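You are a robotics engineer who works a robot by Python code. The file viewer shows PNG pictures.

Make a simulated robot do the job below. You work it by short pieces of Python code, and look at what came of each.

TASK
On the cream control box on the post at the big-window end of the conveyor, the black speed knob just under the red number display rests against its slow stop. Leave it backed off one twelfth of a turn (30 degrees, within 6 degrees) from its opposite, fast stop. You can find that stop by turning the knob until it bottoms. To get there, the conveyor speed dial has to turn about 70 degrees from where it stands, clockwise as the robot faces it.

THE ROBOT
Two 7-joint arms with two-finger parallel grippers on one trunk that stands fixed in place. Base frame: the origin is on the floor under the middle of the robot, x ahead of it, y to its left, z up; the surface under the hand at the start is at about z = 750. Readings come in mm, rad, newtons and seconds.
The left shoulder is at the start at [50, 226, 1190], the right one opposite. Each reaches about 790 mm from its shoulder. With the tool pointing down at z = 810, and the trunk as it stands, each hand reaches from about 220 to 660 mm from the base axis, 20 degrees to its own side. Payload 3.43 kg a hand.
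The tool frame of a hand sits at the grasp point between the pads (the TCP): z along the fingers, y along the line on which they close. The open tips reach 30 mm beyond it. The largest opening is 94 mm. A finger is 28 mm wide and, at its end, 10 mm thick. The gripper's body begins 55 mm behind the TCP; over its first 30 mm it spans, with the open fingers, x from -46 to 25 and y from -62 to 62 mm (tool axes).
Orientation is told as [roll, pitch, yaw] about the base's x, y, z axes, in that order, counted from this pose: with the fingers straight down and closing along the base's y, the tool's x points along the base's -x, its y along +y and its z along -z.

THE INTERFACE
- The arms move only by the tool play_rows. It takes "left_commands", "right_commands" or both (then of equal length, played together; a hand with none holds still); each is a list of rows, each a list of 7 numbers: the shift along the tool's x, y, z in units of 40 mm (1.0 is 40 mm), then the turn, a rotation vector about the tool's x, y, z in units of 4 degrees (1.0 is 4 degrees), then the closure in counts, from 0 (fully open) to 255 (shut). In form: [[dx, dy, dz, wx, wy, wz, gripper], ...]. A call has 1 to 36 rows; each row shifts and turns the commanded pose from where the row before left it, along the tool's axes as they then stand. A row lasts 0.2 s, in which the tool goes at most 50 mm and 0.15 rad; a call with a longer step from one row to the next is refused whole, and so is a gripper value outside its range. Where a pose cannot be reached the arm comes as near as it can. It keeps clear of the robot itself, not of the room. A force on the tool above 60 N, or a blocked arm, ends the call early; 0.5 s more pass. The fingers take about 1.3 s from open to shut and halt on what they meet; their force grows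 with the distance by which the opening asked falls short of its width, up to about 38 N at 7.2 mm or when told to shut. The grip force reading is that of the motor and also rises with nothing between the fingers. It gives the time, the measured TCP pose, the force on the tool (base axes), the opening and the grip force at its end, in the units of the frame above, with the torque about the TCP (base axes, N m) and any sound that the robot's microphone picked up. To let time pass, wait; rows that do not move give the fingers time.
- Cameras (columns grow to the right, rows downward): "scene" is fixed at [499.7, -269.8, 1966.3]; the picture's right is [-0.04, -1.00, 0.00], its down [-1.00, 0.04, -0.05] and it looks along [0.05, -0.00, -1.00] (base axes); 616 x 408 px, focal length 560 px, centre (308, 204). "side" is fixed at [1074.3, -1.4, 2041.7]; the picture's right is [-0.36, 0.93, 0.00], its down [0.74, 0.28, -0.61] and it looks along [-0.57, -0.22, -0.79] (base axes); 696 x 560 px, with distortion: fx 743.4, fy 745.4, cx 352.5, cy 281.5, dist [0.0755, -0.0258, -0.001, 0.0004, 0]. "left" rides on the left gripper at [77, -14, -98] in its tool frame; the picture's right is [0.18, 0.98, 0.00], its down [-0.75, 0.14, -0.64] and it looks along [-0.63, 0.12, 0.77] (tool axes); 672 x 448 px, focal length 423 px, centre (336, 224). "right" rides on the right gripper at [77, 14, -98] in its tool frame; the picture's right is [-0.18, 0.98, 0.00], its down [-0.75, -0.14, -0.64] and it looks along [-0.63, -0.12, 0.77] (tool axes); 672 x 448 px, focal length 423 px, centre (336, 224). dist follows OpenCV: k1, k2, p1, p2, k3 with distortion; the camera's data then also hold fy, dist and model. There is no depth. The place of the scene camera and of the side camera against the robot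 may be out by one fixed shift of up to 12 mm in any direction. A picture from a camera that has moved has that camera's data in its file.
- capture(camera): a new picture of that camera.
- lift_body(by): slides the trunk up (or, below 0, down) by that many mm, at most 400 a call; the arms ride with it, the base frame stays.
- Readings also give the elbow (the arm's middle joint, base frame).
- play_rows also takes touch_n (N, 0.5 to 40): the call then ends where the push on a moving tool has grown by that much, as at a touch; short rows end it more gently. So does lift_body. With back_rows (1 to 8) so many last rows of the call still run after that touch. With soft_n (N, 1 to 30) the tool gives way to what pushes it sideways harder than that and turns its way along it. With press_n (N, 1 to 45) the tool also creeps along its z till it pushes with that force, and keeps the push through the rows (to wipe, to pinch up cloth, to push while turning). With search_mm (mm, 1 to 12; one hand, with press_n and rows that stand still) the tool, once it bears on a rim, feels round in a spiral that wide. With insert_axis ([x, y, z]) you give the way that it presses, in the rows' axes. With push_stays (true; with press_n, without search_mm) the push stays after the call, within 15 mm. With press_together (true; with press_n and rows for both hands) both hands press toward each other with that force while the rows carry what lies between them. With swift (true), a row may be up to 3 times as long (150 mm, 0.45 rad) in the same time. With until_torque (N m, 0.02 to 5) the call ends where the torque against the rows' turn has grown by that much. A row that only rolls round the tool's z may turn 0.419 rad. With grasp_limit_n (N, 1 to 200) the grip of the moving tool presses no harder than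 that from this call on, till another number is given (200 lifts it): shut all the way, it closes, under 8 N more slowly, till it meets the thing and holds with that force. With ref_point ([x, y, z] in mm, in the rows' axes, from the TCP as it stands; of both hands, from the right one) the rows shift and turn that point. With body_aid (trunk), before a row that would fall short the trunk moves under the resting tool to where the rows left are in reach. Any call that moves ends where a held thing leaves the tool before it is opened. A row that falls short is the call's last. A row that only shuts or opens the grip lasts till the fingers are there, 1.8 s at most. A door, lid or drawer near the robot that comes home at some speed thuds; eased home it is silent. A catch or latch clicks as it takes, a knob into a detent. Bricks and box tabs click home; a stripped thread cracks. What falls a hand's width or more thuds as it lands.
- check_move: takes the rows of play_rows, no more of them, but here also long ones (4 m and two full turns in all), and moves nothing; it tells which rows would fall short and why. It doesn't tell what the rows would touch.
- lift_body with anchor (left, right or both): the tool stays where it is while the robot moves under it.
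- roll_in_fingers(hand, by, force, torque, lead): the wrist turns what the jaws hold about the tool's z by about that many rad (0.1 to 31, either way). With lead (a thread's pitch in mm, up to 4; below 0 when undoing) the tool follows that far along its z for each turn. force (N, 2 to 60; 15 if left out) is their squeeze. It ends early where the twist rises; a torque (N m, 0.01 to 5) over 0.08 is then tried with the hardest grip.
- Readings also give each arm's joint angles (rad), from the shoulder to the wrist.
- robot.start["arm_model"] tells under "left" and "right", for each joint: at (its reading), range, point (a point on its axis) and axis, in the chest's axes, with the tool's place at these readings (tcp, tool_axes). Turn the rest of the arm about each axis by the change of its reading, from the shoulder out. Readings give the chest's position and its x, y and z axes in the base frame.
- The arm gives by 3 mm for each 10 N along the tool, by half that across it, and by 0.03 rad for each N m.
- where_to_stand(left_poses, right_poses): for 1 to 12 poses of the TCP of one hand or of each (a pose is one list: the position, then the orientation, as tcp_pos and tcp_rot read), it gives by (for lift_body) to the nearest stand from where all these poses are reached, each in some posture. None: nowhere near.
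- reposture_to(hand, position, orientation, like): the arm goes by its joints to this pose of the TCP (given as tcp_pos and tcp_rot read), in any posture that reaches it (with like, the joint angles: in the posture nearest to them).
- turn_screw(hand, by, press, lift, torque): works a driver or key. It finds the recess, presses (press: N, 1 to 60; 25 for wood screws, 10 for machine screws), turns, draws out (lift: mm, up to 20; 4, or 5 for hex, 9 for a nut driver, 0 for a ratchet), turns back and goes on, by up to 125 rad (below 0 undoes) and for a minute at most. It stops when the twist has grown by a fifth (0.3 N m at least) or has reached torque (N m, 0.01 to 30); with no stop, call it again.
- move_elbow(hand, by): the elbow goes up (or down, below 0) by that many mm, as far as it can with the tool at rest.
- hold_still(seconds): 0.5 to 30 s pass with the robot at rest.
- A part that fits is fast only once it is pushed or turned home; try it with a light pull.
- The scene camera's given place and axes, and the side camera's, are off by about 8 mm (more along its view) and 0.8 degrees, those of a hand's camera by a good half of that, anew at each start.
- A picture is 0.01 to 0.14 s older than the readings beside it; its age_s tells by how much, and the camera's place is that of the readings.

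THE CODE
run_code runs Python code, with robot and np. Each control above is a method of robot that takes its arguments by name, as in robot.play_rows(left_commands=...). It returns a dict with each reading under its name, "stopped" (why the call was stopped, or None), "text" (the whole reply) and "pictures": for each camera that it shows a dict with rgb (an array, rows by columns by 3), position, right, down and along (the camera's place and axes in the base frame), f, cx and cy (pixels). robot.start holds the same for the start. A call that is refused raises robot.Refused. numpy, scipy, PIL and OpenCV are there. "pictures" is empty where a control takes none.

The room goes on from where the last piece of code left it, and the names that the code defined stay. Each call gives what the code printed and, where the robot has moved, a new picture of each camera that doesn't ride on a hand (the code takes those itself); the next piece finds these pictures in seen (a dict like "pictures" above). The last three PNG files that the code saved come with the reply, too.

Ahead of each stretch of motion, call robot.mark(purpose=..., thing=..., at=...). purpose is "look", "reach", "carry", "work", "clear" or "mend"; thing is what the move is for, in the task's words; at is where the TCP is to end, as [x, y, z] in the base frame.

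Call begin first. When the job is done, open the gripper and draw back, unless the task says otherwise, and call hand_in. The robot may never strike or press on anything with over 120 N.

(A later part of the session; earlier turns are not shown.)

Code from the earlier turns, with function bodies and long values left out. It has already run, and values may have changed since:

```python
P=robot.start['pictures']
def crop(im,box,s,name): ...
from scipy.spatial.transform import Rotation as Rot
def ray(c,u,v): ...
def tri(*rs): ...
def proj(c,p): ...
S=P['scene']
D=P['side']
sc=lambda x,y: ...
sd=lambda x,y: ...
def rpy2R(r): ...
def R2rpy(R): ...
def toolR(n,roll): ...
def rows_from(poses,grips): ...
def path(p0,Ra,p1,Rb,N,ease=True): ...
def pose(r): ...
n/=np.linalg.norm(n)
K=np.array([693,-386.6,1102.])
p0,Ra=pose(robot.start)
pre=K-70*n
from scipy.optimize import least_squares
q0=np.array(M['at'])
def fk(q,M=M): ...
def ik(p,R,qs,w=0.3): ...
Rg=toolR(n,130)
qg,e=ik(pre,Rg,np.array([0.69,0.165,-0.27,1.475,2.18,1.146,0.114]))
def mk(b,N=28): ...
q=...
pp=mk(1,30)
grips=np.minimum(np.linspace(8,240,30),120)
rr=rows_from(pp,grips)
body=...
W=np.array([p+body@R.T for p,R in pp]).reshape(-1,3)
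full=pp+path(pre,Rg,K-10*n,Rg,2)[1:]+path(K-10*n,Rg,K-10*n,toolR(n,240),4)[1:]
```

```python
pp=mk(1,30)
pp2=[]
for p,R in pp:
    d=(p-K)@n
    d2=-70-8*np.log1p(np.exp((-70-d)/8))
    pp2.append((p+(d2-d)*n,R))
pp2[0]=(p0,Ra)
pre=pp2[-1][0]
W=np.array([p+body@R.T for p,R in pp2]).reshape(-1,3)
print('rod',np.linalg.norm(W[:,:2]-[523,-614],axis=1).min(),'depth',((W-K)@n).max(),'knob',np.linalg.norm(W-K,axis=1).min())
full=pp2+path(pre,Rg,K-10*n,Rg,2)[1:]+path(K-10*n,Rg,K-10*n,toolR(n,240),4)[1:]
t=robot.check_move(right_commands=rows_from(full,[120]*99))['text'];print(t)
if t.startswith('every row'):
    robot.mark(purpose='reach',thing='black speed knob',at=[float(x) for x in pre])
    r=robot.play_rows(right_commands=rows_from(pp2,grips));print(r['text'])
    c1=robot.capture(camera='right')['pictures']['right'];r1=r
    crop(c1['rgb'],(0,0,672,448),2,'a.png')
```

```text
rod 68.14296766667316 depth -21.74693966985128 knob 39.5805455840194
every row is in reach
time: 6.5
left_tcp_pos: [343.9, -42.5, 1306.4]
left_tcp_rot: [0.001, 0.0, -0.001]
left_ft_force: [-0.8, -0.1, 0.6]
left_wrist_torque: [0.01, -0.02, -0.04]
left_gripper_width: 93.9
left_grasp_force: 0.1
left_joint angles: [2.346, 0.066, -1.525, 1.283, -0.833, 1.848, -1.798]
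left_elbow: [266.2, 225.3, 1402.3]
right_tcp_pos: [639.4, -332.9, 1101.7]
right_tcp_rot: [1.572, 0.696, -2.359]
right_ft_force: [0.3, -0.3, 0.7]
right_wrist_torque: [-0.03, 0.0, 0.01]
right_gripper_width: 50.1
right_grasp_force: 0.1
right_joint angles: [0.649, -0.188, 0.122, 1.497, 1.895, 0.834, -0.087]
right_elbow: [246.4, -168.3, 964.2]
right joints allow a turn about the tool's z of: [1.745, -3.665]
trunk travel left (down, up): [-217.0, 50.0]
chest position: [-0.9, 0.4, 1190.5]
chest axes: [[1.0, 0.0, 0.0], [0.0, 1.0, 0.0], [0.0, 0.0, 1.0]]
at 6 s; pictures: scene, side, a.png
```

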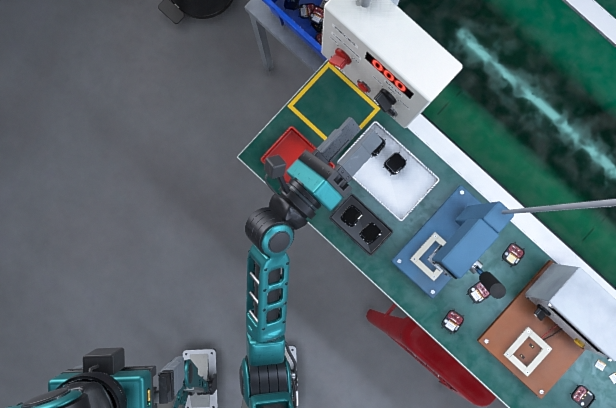

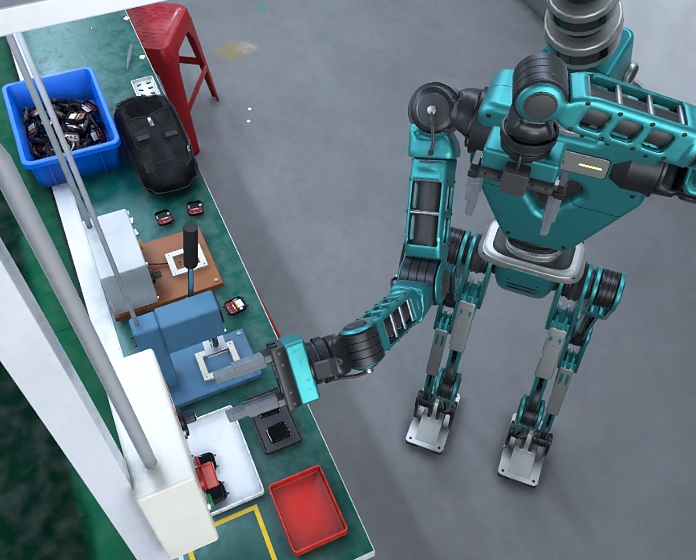

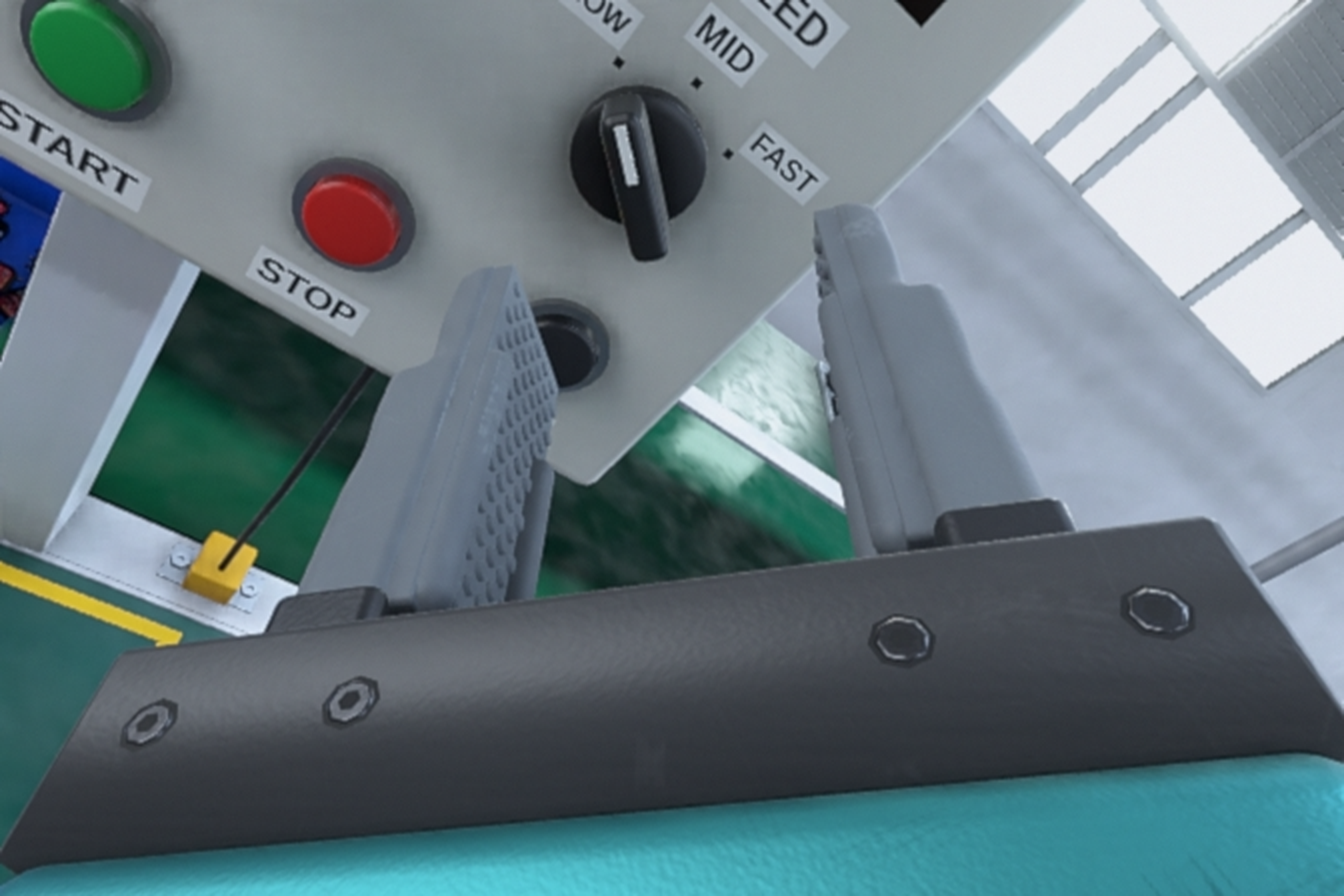

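```python
S1=seen['scene'];D1=seen['side']
print({a:b for a,b in c1.items() if a!='rgb'})
def avg(cam,N=6):
    cs=[robot.capture(camera=cam)['pictures'][cam] for i in range(N)]
    c=dict(cs[-1]);c['rgb']=np.mean([x['rgb'] for x in cs],axis=0).round().astype(np.uint8);return c
crop(c1['rgb'],(220,10,460,170),6,'a.png')
crop(S1['rgb'],(310,70,420,180),10,'b.png')
crop(D1['rgb'],(160,340,290,440),10,'c.png')
```

```text
{'position': array([ 605.1, -227. , 1162. ]), 'right': array([-0.549, -0.542,  0.636]), 'down': array([-0.797,  0.111, -0.593]), 'along': array([ 0.251, -0.833, -0.493]), 'f': 423.2, 'cx': 336.0, 'cy': 224.0, 'age_s': 0.089}
at 6 s; pictures: a.png, b.png, c.png
```

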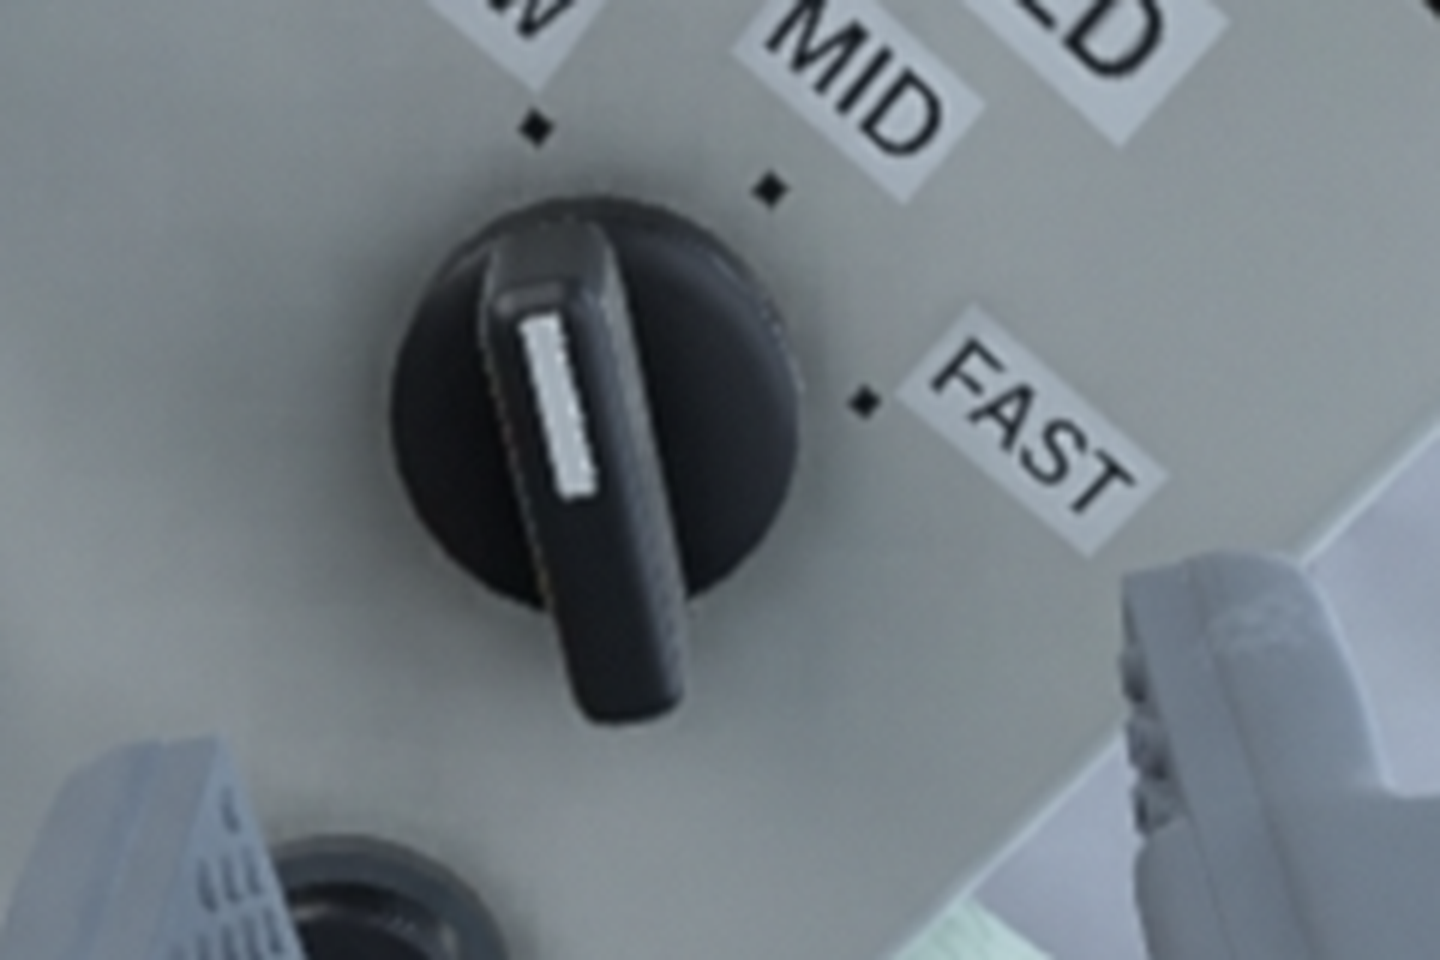

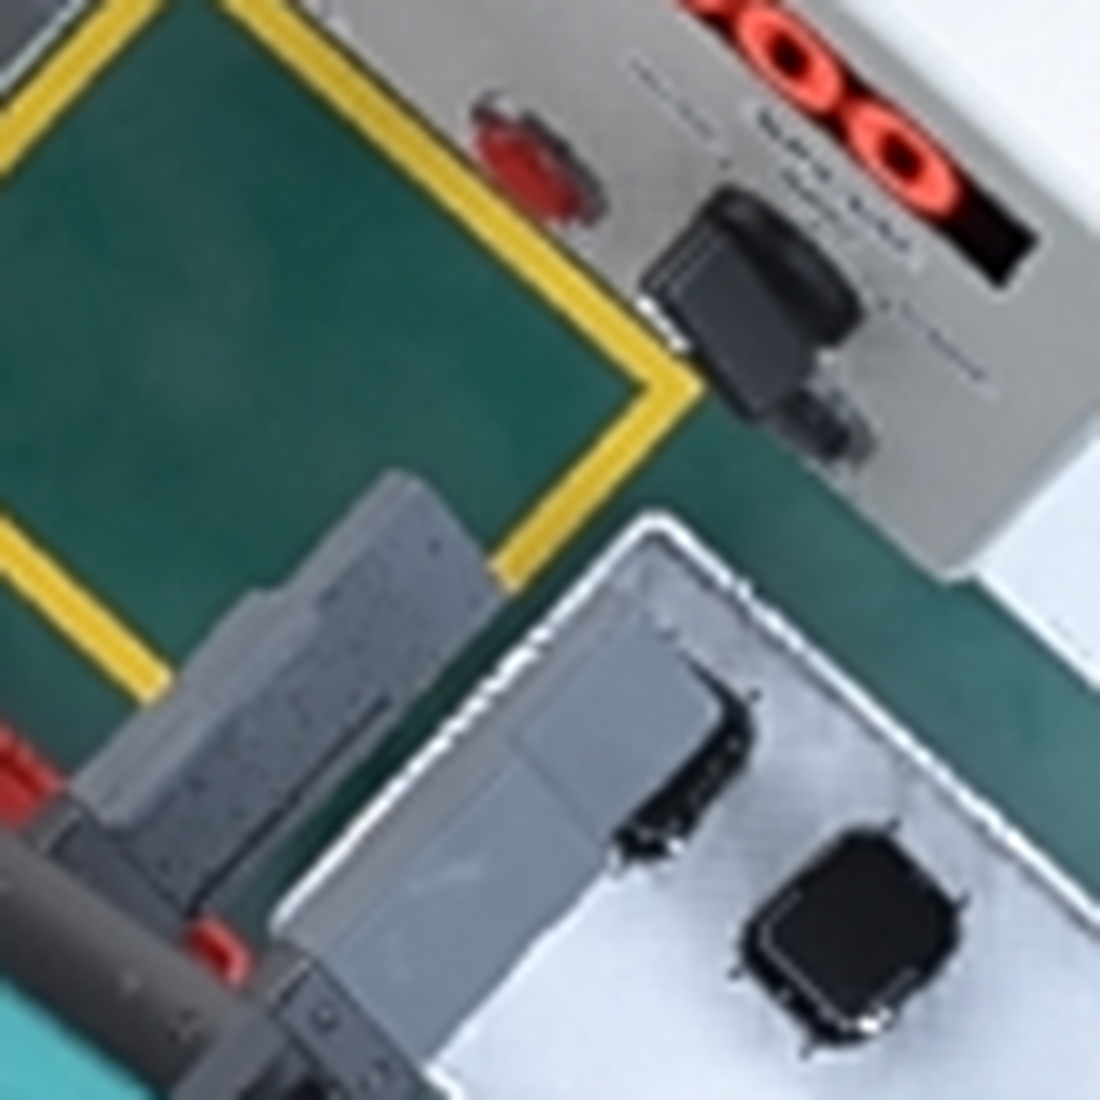

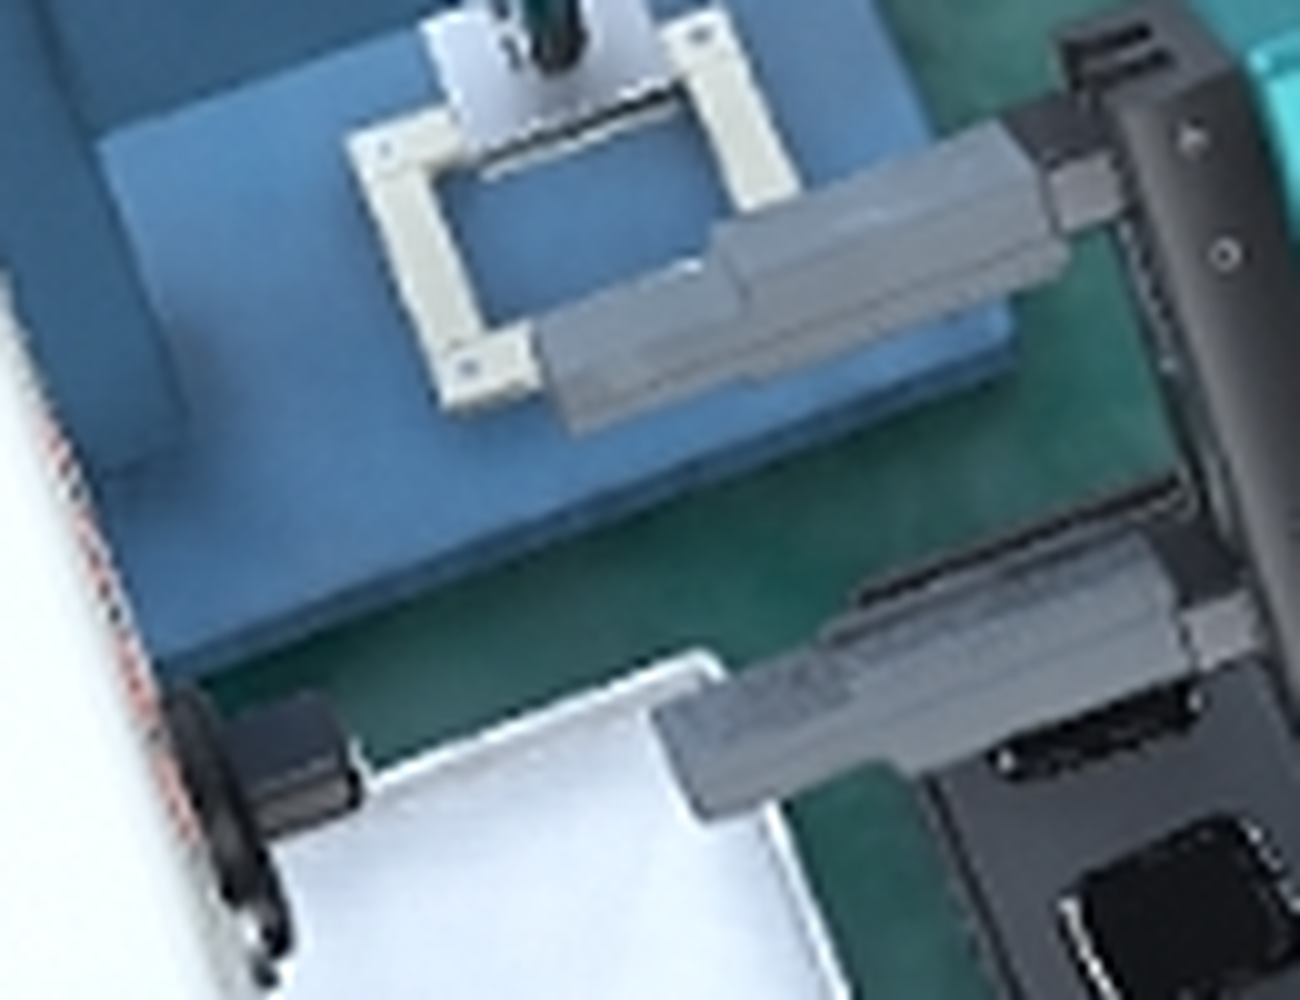

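```python
p1,R1=pose(r1)
ha=lambda x,y:(220+x/6,10+y/6); h2=lambda x,y:(x/2,y/2)
sb=lambda x,y:(310+x/10,70+y/10); s6=lambda x,y:(300+x/6,y/6)
dc=lambda x,y:(160+x/10,340+y/10); d5=lambda x,y:(110+x/5,330+y/5)
cams={'h':c1,'s':S,'d':D}
obs={'stripeT':{'h':ha(540,316),'s':sb(642,300),'d':dc(368,785)},
'stripeB':{'h':ha(580,497),'s':sb(686,350),'d':dc(352,738)},
'slow':{'h':ha(536,128),'s':sb(724,162)},'fast':{'h':ha(865,402),'s':sb(886,305)},
'BR':{'h':h2(590,487),'s':sb(950,582)},'disp':{'h':h2(922,27),'s':sb(1005,290)},
'red':{'h':h2(350,222),'s':sb(520,180),'d':d5(440,660)},
'fL':{'h':ha(220,735),'s':sb(420,478),'d':dc(688,785)},
'fR':{'h':ha(1122,575),'d':dc(578,437)},
'fLb':{'s':sb(508,595),'d':dc(648,712),'h':h2(557,385)},
'sc3':{'h':h2(902,639),'d':dc(1226,254)},'sc4':{'h':h2(1158,610),'d':dc(1190,137)},
'TFR':{'s':s6(780,610),'d':d5(210,97)},'TFL':{'s':s6(150,45),'d':d5(415,745)},'BFL':{'s':s6(132,320),'d':d5(542,1045)}}
for k,o in obs.items():
    p,e=tri(*[ray(cams[c],*uv) for c,uv in o.items()]);print(k,p.round(1),(R1.T@(p-p1)).round(1),e)
for t in [(14,-25,30),(14,25,30),(-14,-25,30),(12,-25,30),(12,25,30)]:
    print(t,(proj(c1,p1+R1@np.array(t))-[220,10])*6)
print(R1.T@(c1['position']-p1))
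names=list(obs)
X0=np.array([tri(*[ray(cams[c],*uv) for c,uv in obs[k].items()])[0] for k in names])
rays={k:{c:ray(cams[c],*uv) for c,uv in o.items()} for k,o in obs.items()}
def res(x):
    cp={c:x[6*i:6*i+6] for i,c in enumerate('hsd')};X=dict(zip(names,x[18:].reshape(-1,3)));out=[]
    for c in 'hsd':
        s=0.55 if c=='h' else 1
        out+=list(cp[c][:3]/((2.7 if c=='h' else 8)))+list(cp[c][3:]/(np.radians(0.5)*s))
    for k in names:
        for c,(o,d) in rays[k].items():
            d2=Rot.from_rotvec(cp[c][3:]).apply(d);v=X[k]-o-cp[c][:3];v/=np.linalg.norm(v)
            out+=list((v-d2)*cams[c]['f']/(1.0 if c=='h' else 0.6))
    T=lambda k:R1.T@(X[k]-p1)
    a,b,c_=T('fL'),T('fR'),T('fLb')
    out+=[(a[1]+25)/.7,(b[1]-25)/.7,(a[1]+b[1])/.3,(c_[1]+25)/.7,(a[2]-30)/.7,(b[2]-30)/.7,(c_[2]-30)/.7,(a[0]-b[0])/.3,(a[0]+c_[0])/.7,(a[0]-13)/1.5]
    out+=[(X['slow'][2]-X['fast'][2])/.3]
    return np.array(out)
s=least_squares(res,np.r_[np.zeros(18),X0.ravel()],x_scale='jac')
print(s.cost,s.x[:18].reshape(3,6))
X=dict(zip(names,s.x[18:].reshape(-1,3)))
sig=np.sqrt(np.diag(np.linalg.inv(s.jac.T@s.jac)))[18:].reshape(-1,3)
for k,g in zip(names,sig): print(k,X[k].round(1),(R1.T@(X[k]-p1)).round(1),g.round(1))
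```

```text
stripeT [ 702.6 -375.4 1110. ] [16.7 -3.2 74.7] [5.3, 4.2, 2.7]
stripeB [ 695.4 -383.1 1102.4] [ 3.8 -2.3 75.1] [6.0, 3.7, 4.0]
slow [ 725.  -390.4 1111.5] [ 21.8  -5.5 101.1] [3.9, 3.9]
fast [ 702.3 -414.9 1111.2] [ -4.   15.7 102.5] [4.1, 4.1]
BR [ 677.9 -444.5  998.7] [-105.5  -46.2  106.2] [2.2, 2.2]
disp [ 692.4 -424.3 1159.6] [ 16.5  61.5 102.2] [3.8, 3.8]
red [ 737.3 -364.2 1047.3] [  1.4 -72.2  91.1] [6.2, 3.7, 3.3]
fL [ 679.2 -341.4 1091.3] [ 10.5 -22.3  34.1] [4.7, 4.2, 2.8]
fR [ 655.4 -361.7 1133.2] [13.3 29.9 31.7] [3.9, 3.9]
fLb [ 664.2 -357.  1074.5] [-17.  -21.3  34.5] [3.8, 2.9, 5.6]
sc3 [ 596.9 -290.6 1133.9] [ 20.4  25.  -59.9] [3.6, 3.6]
sc4 [ 588.2 -299.8 1147.8] [ 19.6  43.7 -59.6] [3.2, 3.2]
TFR [ 671.8 -440.6 1209. ] [ 28.2 116.2  99.3] [2.2, 2.2]
TFL [ 809.5 -303.6 1206.5] [175.6 -10.2  99.2] [0.7, 0.7]
BFL [ 810.  -303.2 1005.1] [  47.  -165.2   99. ] [2.2, 2.2]
(14, -25, 30) [220.618 761.756]
(14, 25, 30) [1105.701  608.717]
(-14, -25, 30) [ 353.808 1151.268]
(12, -25, 30) [231.208 792.723]
(12, 25, 30) [1108.715  642.377]
[ 77.301  14.112 -99.261]
12.070063125478555 [[-2.344  1.056 -1.231  0.001 -0.001 -0.001]
 [ 5.028  4.473 -2.184  0.007  0.003 -0.005]
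 [-0.497  2.181 -5.858  0.004 -0.001  0.005]]
stripeT [ 703.2 -369.3 1108.5] [19.4 -7.4 70.8] [0.7 0.8 0.7]
stripeB [ 696.2 -376.7 1100.4] [ 6.4 -7.1 71.1] [0.7 0.8 0.7]
slow [ 722.6 -382.7 1112.2] [25.  -7.4 93.9] [0.9 1.1 0.7]
fast [ 700.1 -406.  1112.2] [ 0.2 13.4 94.7] [0.8 1.2 0.7]
BR [ 674.6 -432.9 1005.2] [-96.8 -45.   95.7] [1.  1.7 1.8]
disp [ 690.6 -415.8 1158.9] [19.6 58.  95. ] [0.8 1.2 0.9]
red [ 738.3 -358.4 1044.8] [  3.6 -77.2  87.7] [0.9 0.9 1. ]
fL [ 679.5 -335.5 1090.4] [ 13.2 -25.7  30.1] [0.5 0.5 0.4]
fR [ 655.8 -358.5 1129.9] [13.2 25.7 29.8] [0.5 0.5 0.4]
fLb [ 665.  -350.2 1074. ] [-13.1 -25.1  30.3] [0.5 0.5 0.5]
sc3 [ 597.8 -286.4 1132. ] [ 21.9  21.2 -62.3] [0.8 1.5 1. ]
sc4 [ 589.5 -294.8 1145.9] [ 21.8  39.5 -62.2] [0.9 1.4 0.7]
TFR [ 675.  -433.5 1204.3] [ 30.7 107.9  96.5] [1.  1.3 2.3]
TFL [ 812.4 -296.3 1204.8] [180.  -16.2  96. ] [1.3 1.3 2.7]
BFL [ 812.4 -294.8 1003.7] [  51.9 -171.2   94.8] [1.3 1.4 3.4]
at 6 s; pictures: none, as the robot has not moved
```

```python
dh=s.x[:6].copy()
dh_t=R1.T@dh[:3];dr_t=R1.T@dh[3:]
def hray(c,R,u,v):
    o,d=ray(c,u,v);return o+R@dh_t,Rot.from_rotvec(R@dr_t).apply(d)
def back(c,R,uv,z):
    o,d=hray(c,R,*uv);o=R1.T@(o-p1);d=R1.T@d
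    return o+d*(z-o[2])/d[2]
def circ(Q):
    Q=np.array(Q)[:,:2];A=np.c_[2*Q,np.ones(len(Q))];x=np.linalg.lstsq(A,(Q**2).sum(1),rcond=None)[0]
    return x[:2],np.sqrt(x[2]+x[0]**2+x[1]**2)
dots=[back(c1,R1,ha(*u),94.5) for u in [(536,128),(770,189),(865,402)]]
cc,rad=circ(dots);print(cc,rad,[np.degrees(np.arctan2(d[1]-cc[1],d[0]-cc[0])) for d in dots])
print('disc back',circ([back(c1,R1,ha(*u),94.5) for u in [(420,300),(480,228),(580,196),(700,232),(775,320),(800,400)]]))
for z in (88,90,92):print('disc front',z,circ([back(c1,R1,ha(*u),z) for u in [(390,410),(408,495),(460,570),(530,608),(700,592),(765,530),(795,460)]]))
print([back(c1,R1,ha(*u),71).round(1) for u in [(540,316),(580,497),(533,290),(625,724),(495,310),(590,295),(580,710),(670,705)]])
G=p1+R1@np.array([3.8,-7.2,55])
full=path(p1,R1,G,R1,4)+path(G,R1,G,R1@Rot.from_rotvec([0,0,np.radians(120)]).as_matrix(),24,False)[1:]
print(robot.check_move(right_commands=rows_from(full,[120]*99))['text'])
```

```text
[ 4.009 -7.233] 20.848518636928766 [np.float64(-0.3835511760336901), np.float64(49.75101418093261), np.float64(99.9684321013816)]
disc back (array([ 3.88 , -7.451]), np.float64(15.721618917247822))
disc front 88 (array([ 4.631, -7.24 ]), np.float64(15.443361674429399))
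disc front 90 (array([ 3.881, -7.462]), np.float64(15.606212421616396))
disc front 92 (array([ 3.13 , -7.683]), np.float64(15.769063168803417))
[array([19.3, -7.3, 71. ]), array([ 6.5, -7.3, 71. ]), array([21. , -7.3, 71. ]), array([-11.3,  -7.8,  71. ]), array([ 20.2, -10.1,  71. ]), array([20. , -3.7, 71. ]), array([ -9.6, -10.8,  71. ]), array([-10.4,  -4.2,  71. ])]
every row is in reach
at 6 s; pictures: scene, side
```

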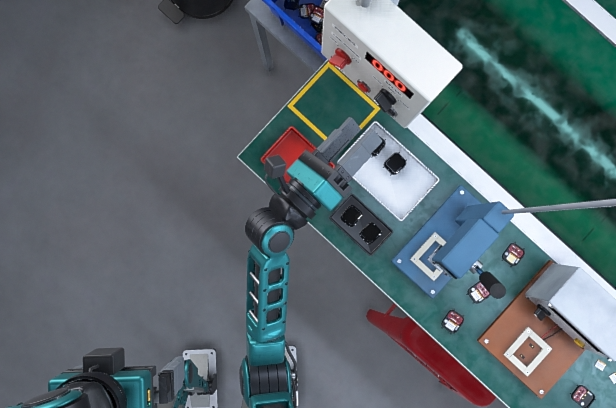

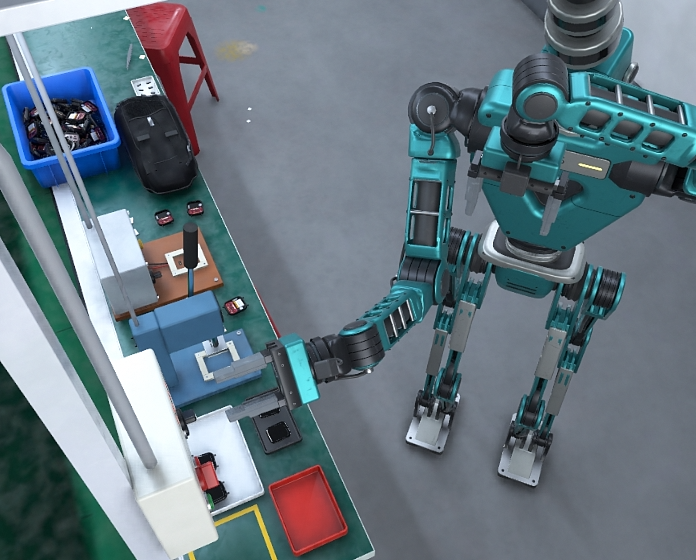

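```python
G=p1+R1@np.array([4.2,-7.4,54.5])
robot.mark(purpose='reach',thing='black speed knob',at=[float(x) for x in G])
pp=path(pre,Rg,G,Rg,8)
r=robot.play_rows(right_commands=rows_from(pp,np.linspace(129,185,8)),touch_n=6);print(r['text'])
r2=r;c2=robot.capture(camera='right')['pictures']['right']
crop(c2['rgb'],(220,70,460,230),6,'a.png')
p2,R2=pose(r2);print(R1.T@(p2-p1))
```

```text
time: 9.4
left_tcp_pos: [343.9, -42.4, 1306.4]
left_tcp_rot: [0.001, 0.0, -0.001]
left_ft_force: [0.2, 0.3, 0.4]
left_wrist_torque: [-0.01, 0.02, -0.01]
left_gripper_width: 93.9
left_grasp_force: 0.0
left_joint angles: [2.346, 0.066, -1.525, 1.283, -0.833, 1.848, -1.798]
left_elbow: [266.2, 225.3, 1402.3]
right_tcp_pos: [684.0, -367.1, 1098.9]
right_tcp_rot: [1.575, 0.697, -2.355]
right_ft_force: [0.3, -0.1, 0.0]
right_wrist_torque: [-0.01, -0.02, 0.04]
right_gripper_width: 25.4
right_grasp_force: 0.0
right_joint angles: [0.784, -0.089, 0.148, 1.253, 1.892, 0.777, 0.031]
right_elbow: [278.5, -200.4, 990.1]
right joints allow a turn about the tool's z of: [2.967, -3.665]
trunk travel left (down, up): [-217.0, 50.0]
chest position: [-0.9, 0.4, 1190.3]
chest axes: [[1.0, 0.0, 0.0], [0.0, 1.0, 0.0], [0.0, 0.0, 1.0]]
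[ 3.968 -7.031 55.691]
at 9 s; pictures: scene, side, a.png
```

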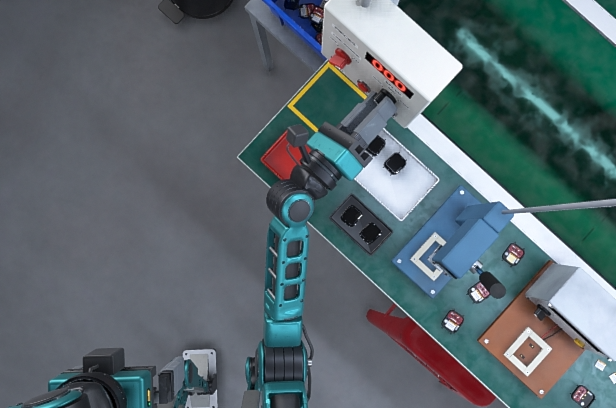

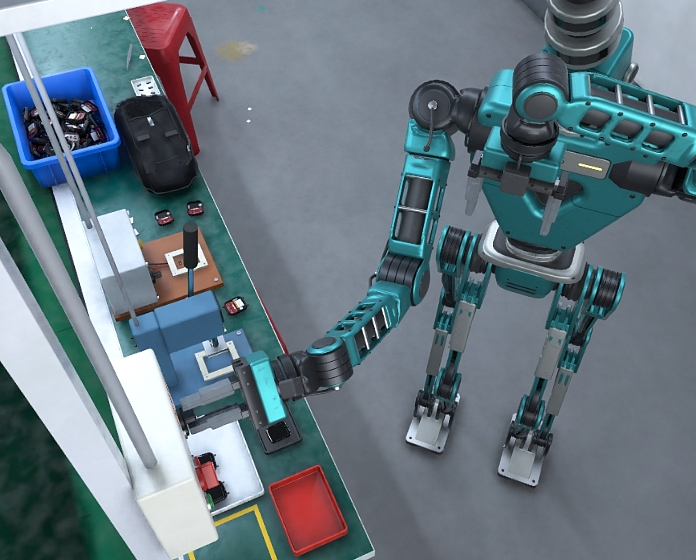

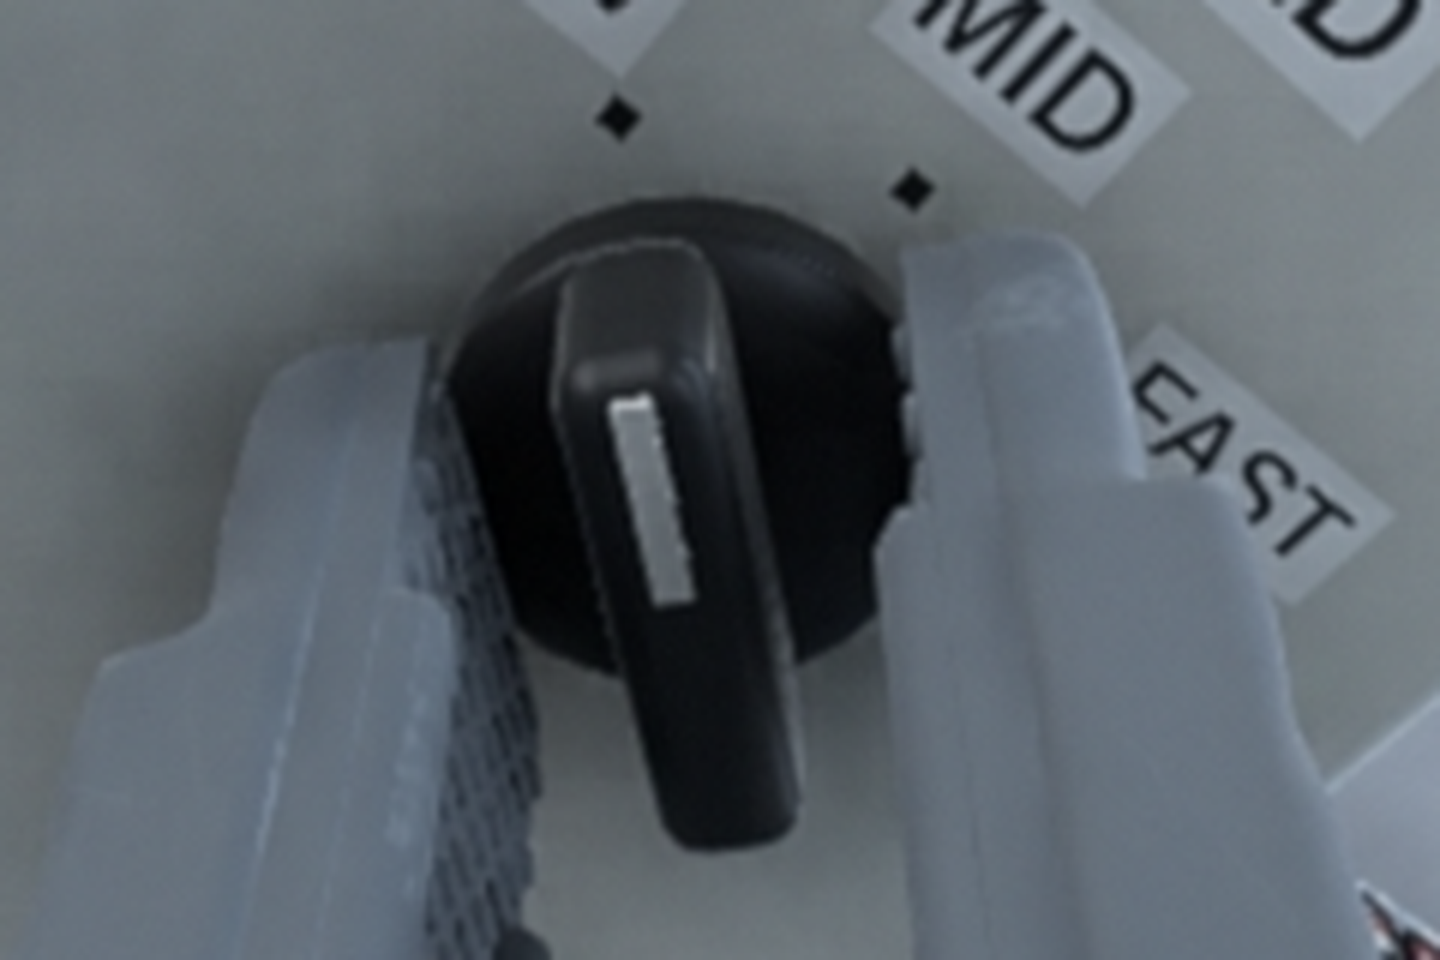

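```python
hb=lambda x,y:(220+x/6,70+y/6)
for k,a,b in [('slow',(536,128),(619,117)),('mid',(770,189),(912,190)),('sT',(540,316),(630,397)),('sB',(580,497),(675,603)),('midlabel',(905,205),(1082,207)),('fastlabel',(1170,476),(1397,513))]:
    p,e=tri(hray(c1,R1,*ha(*a)),hray(c2,R2,*hb(*b)));print(k,(R2.T@(p-p2)).round(1),(R1.T@(p-p1)).round(1),e)
off=R1.T@(p2-p1)
print([ (back(c2,R2,hb(*u),off[2]+30)-off).round(1) for u in [(428,338),(902,250)]])
print([ (back(c2,R2,hb(*u),71)-off).round(1) for u in [(630,397),(675,603)]])
print([ (back(c2,R2,hb(*u),94.5)-off).round(1) for u in [(619,117),(912,190)]])
crop(seen['side']['rgb'],(160,370,260,450),10,'b.png')
```

```text
slow [20.6 -0.2 39.6] [24.7 -7.2 95.2] [0.2, 0.2]
mid [13.4 15.8 38.9] [17.5  8.8 94.5] [0.1, 0.1]
sT [14.7 -0.3 17.1] [18.7 -7.3 72.8] [0.2, 0.2]
sB [ 1.5 -0.4 17.7] [ 5.5 -7.4 73.4] [0.2, 0.2]
midlabel [10.3 25.5 39.5] [14.3 18.5 95.1] [0.1, 0.1]
fastlabel [-14.9  43.7  40.8] [-10.8  36.6  96.5] [0.1, 0.1]
[array([ 13.8, -12.2,  30. ]), array([14.1, 14.9, 30. ])]
[array([15.7,  0.2, 15.3]), array([ 3. ,  0.1, 15.3])]
[array([21. ,  0.1, 38.8]), array([13.6, 16. , 38.8])]
at 9 s; pictures: b.png
```

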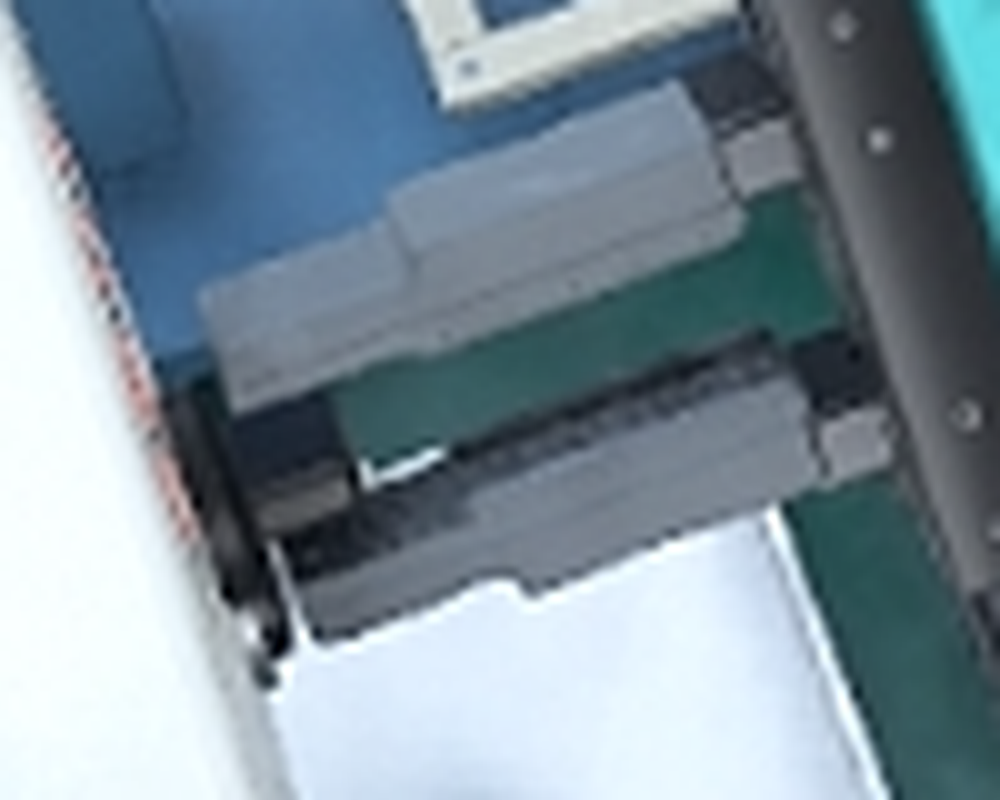

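```python
tb=lambda uv,z:back(c1,R1,uv,z)
print([tb(ha(*u),30).round(1) for u in [(220,735),(1122,575)]])
print([tb(hb(*u),30).round(1) for u in [(428,338),(902,250)]])
for z in (15.5,17):print([tb(hb(*u),z).round(1) for u in [(630,397),(675,603)]])
for z in (39,40):print([tb(hb(*u),z).round(1) for u in [(619,117),(912,190)]])
print(R2.T@(c2['position']-p2))
```

```text
[array([ 13. , -25.6,  30. ]), array([13.1, 25.9, 30. ])]
[array([ 13. , -13.3,  30. ]), array([13.3, 13.8, 30. ])]
[array([14.8, -1. , 15.5]), array([ 2.2, -1.1, 15.5])]
[array([14. , -1.2, 17. ]), array([ 1.2, -1.3, 17. ])]
[array([20.1, -1. , 39. ]), array([12.6, 14.9, 39. ])]
[array([19.7, -1.1, 40. ]), array([12.2, 14.9, 40. ])]
[ 77.976  15.606 -99.436]
at 9 s; pictures: none, as the robot has not moved
```

```python
G2=G+Rg@np.array([-0.6,-1.2,0.3])
robot.mark(purpose='reach',thing='black speed knob',at=[float(x) for x in G2])
rr=rows_from(path(G,Rg,G2,Rg,2),[255,255])+[[0,0,0,0,0,0,255]]*4
r=robot.play_rows(right_commands=rr,grasp_limit_n=22)
def show(r): print('\n'.join(l for l in r['text'].split('\n') if not l.startswith(('left','chest','trunk'))),r['stopped'])
show(r);r3=r
c3=robot.capture(camera='right')['pictures']['right']
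crop(c3['rgb'],(220,70,460,230),6,'a.png')
def roll(r): return np.degrees(Rot.from_matrix(Rg.T@pose(r)[1]).as_rotvec())
print(roll(r3))
```

```text
time: 11.6
right_tcp_pos: [684.1, -365.5, 1098.6]
right_tcp_rot: [1.573, 0.697, -2.353]
right_ft_force: [0.9, 0.0, 0.1]
right_mean force: [0.15, -0.12, 0.01]
right_wrist_torque: [-0.01, 0.0, 0.02]
right_gripper_width: 8.9
right_grasp_force: 23.0
right_joint angles: [0.782, -0.089, 0.148, 1.251, 1.89, 0.777, 0.037]
right_elbow: [277.9, -200.3, 989.0]
right joints allow a turn about the tool's z of: [2.967, -3.665] None
[ 0.095  0.265 -0.065]
at 12 s; pictures: scene, side, a.png
```

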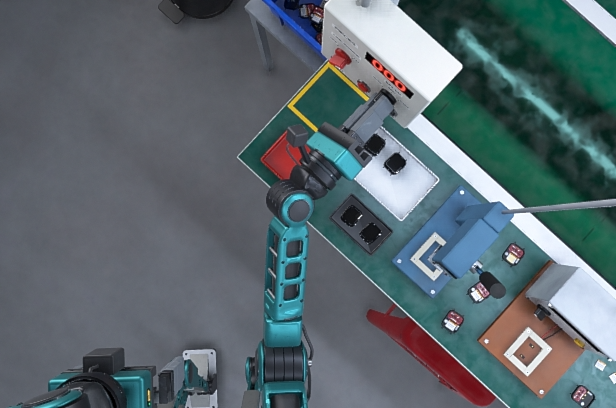

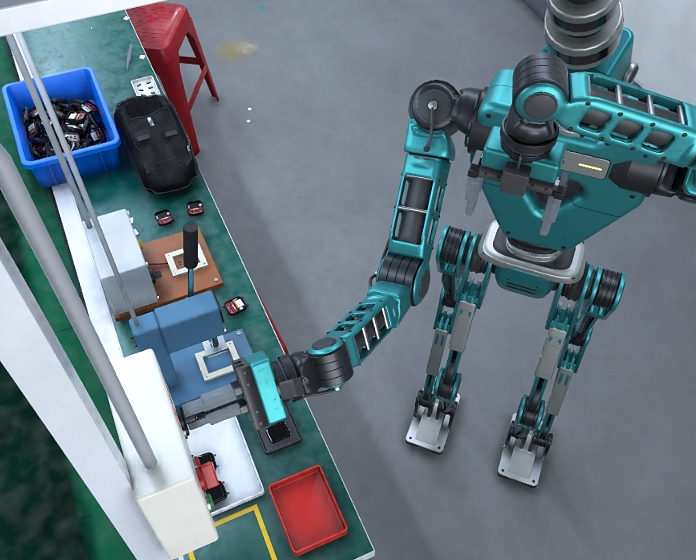

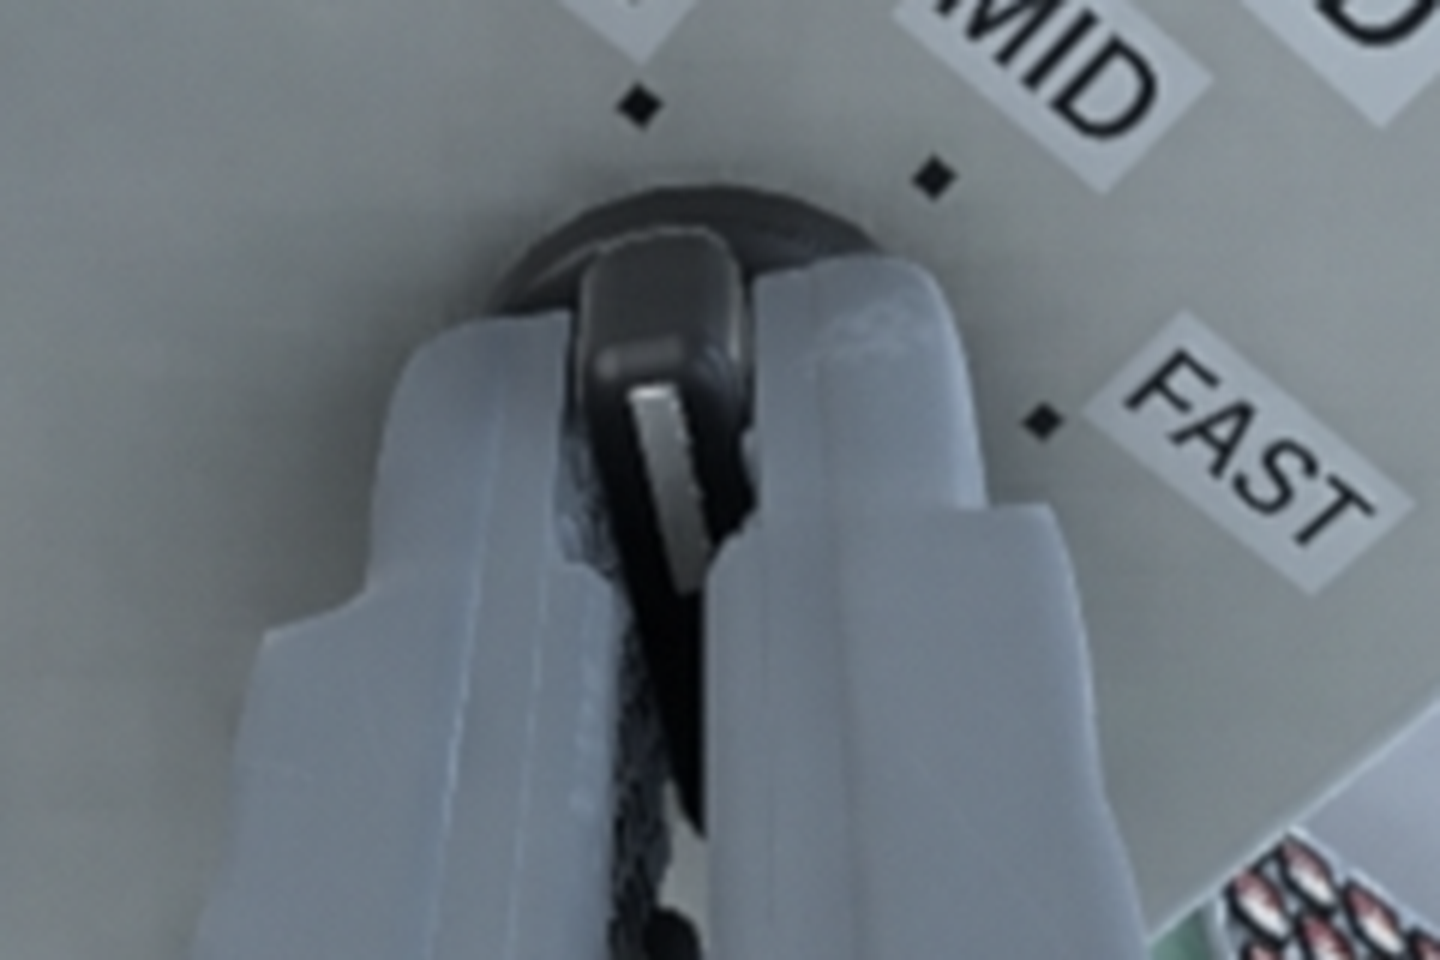

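```python
robot.mark(purpose='work',thing='black speed knob',at=[float(x) for x in G2])
steps=[3,5]+[6]*12+[5,4,3,2]+[1.25]*13
print(sum(steps))
r=robot.play_rows(right_commands=[[0,0,0,0,0,a/4,255] for a in steps],until_torque=0.18)
show(r);r4=r;print(roll(r), np.array(r['right_wrist_torque'])@n)
c4=robot.capture(camera='right')['pictures']['right']
crop(c4['rgb'],(220,70,460,230),6,'a.png')
```

```text
110.25
time: 17.0
right_tcp_pos: [684.0, -365.6, 1098.6]
right_tcp_rot: [-1.573, 0.7, 0.781]
right_ft_force: [-0.7, -0.5, 0.2]
right_wrist_torque: [0.03, 0.05, 0.04]
right_gripper_width: 8.9
right_grasp_force: 22.9
right_joint angles: [0.813, -0.209, 0.328, 1.25, 1.747, 0.654, 1.74]
right_elbow: [279.4, -169.4, 996.1]
right joints allow a turn about the tool's z of: [1.222, -5.411]
heard: click, click
stopped in row 25 (right hand): the torque grew by the amount asked; the commanded pose is now the measured one stopped in row 25 (right hand): the torque grew by the amount asked; the commanded pose is now the measured one
[-0.01   0.11  99.893] -0.01430210256362664
at 17 s; pictures: scene, side, a.png
```

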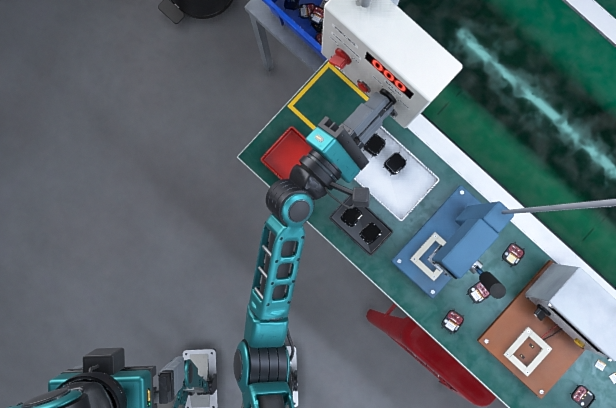

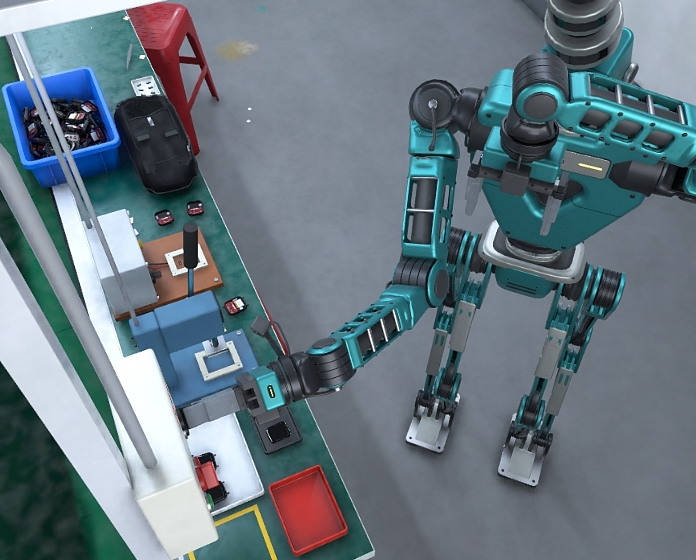

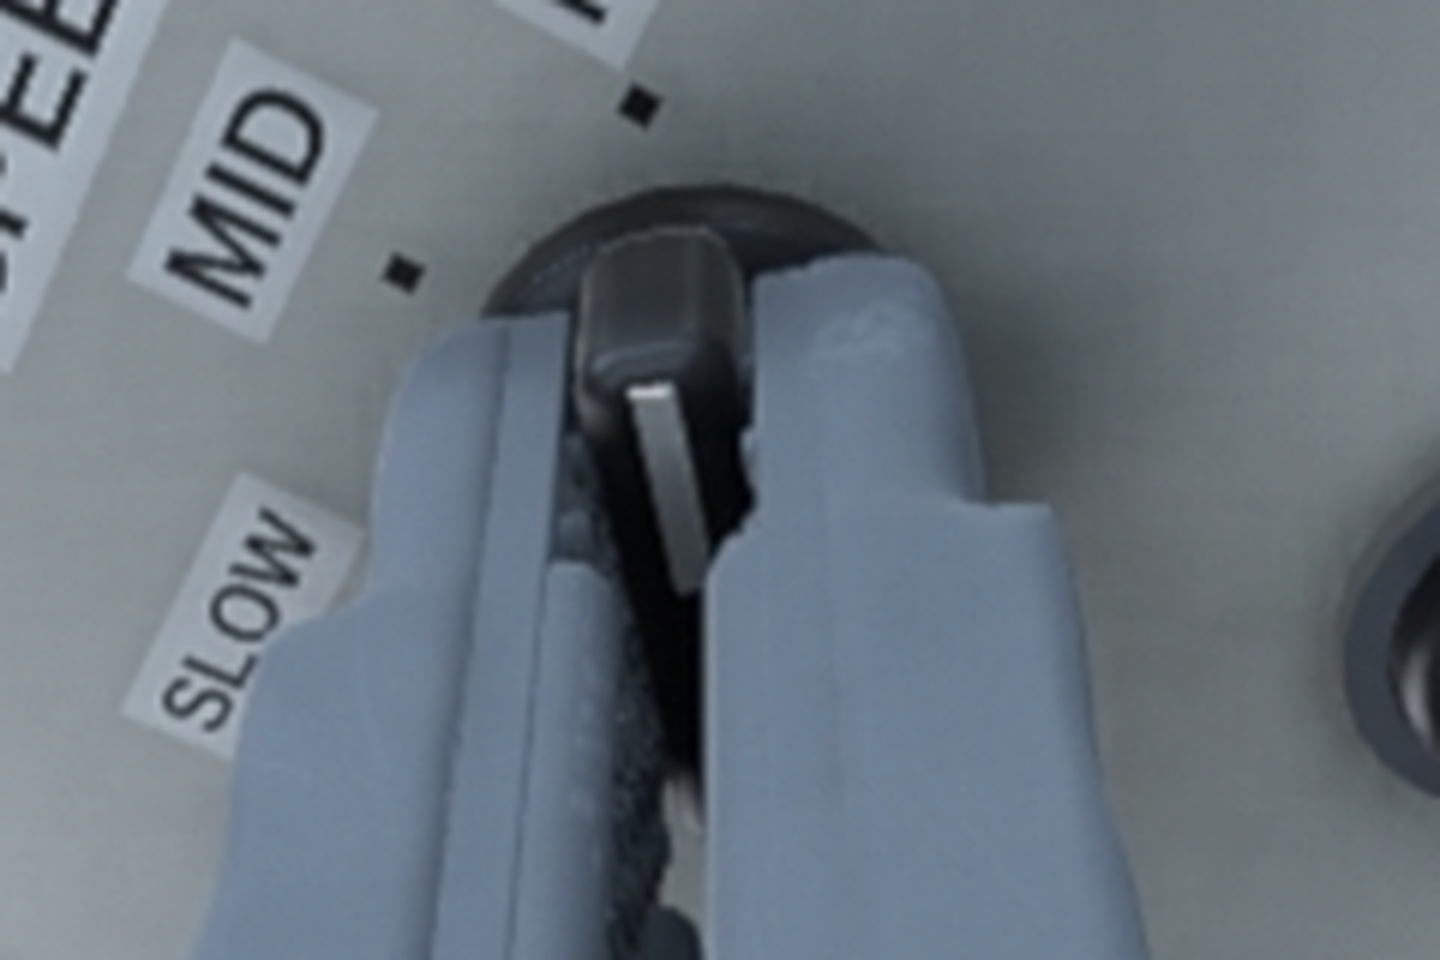

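```python
robot.mark(purpose='work',thing='black speed knob',at=[float(x) for x in G2])
steps=[2,4,5,5,5,4,3,2]
r=robot.play_rows(right_commands=[[0,0,0,0,0,-a/4,255] for a in steps])
show(r);r5=r;print(roll(r), np.array(r['right_wrist_torque'])@n)
c5=robot.capture(camera='right')['pictures']['right']
crop(c5['rgb'],(220,70,460,230),6,'a.png')
```

```text
time: 18.8
right_tcp_pos: [684.0, -365.5, 1098.6]
right_tcp_rot: [-1.576, 1.22, 0.779]
right_ft_force: [0.3, 0.5, -0.2]
right_wrist_torque: [0.0, -0.01, -0.03]
right_gripper_width: 8.9
right_grasp_force: 23.0
right_joint angles: [0.805, -0.187, 0.291, 1.25, 1.777, 0.679, 1.223]
right_elbow: [279.9, -173.6, 994.4]
right joints allow a turn about the tool's z of: [1.745, -4.887] None
[ 0.05   0.126 70.099] 0.007091042459868033
at 19 s; pictures: scene, side, a.png
```

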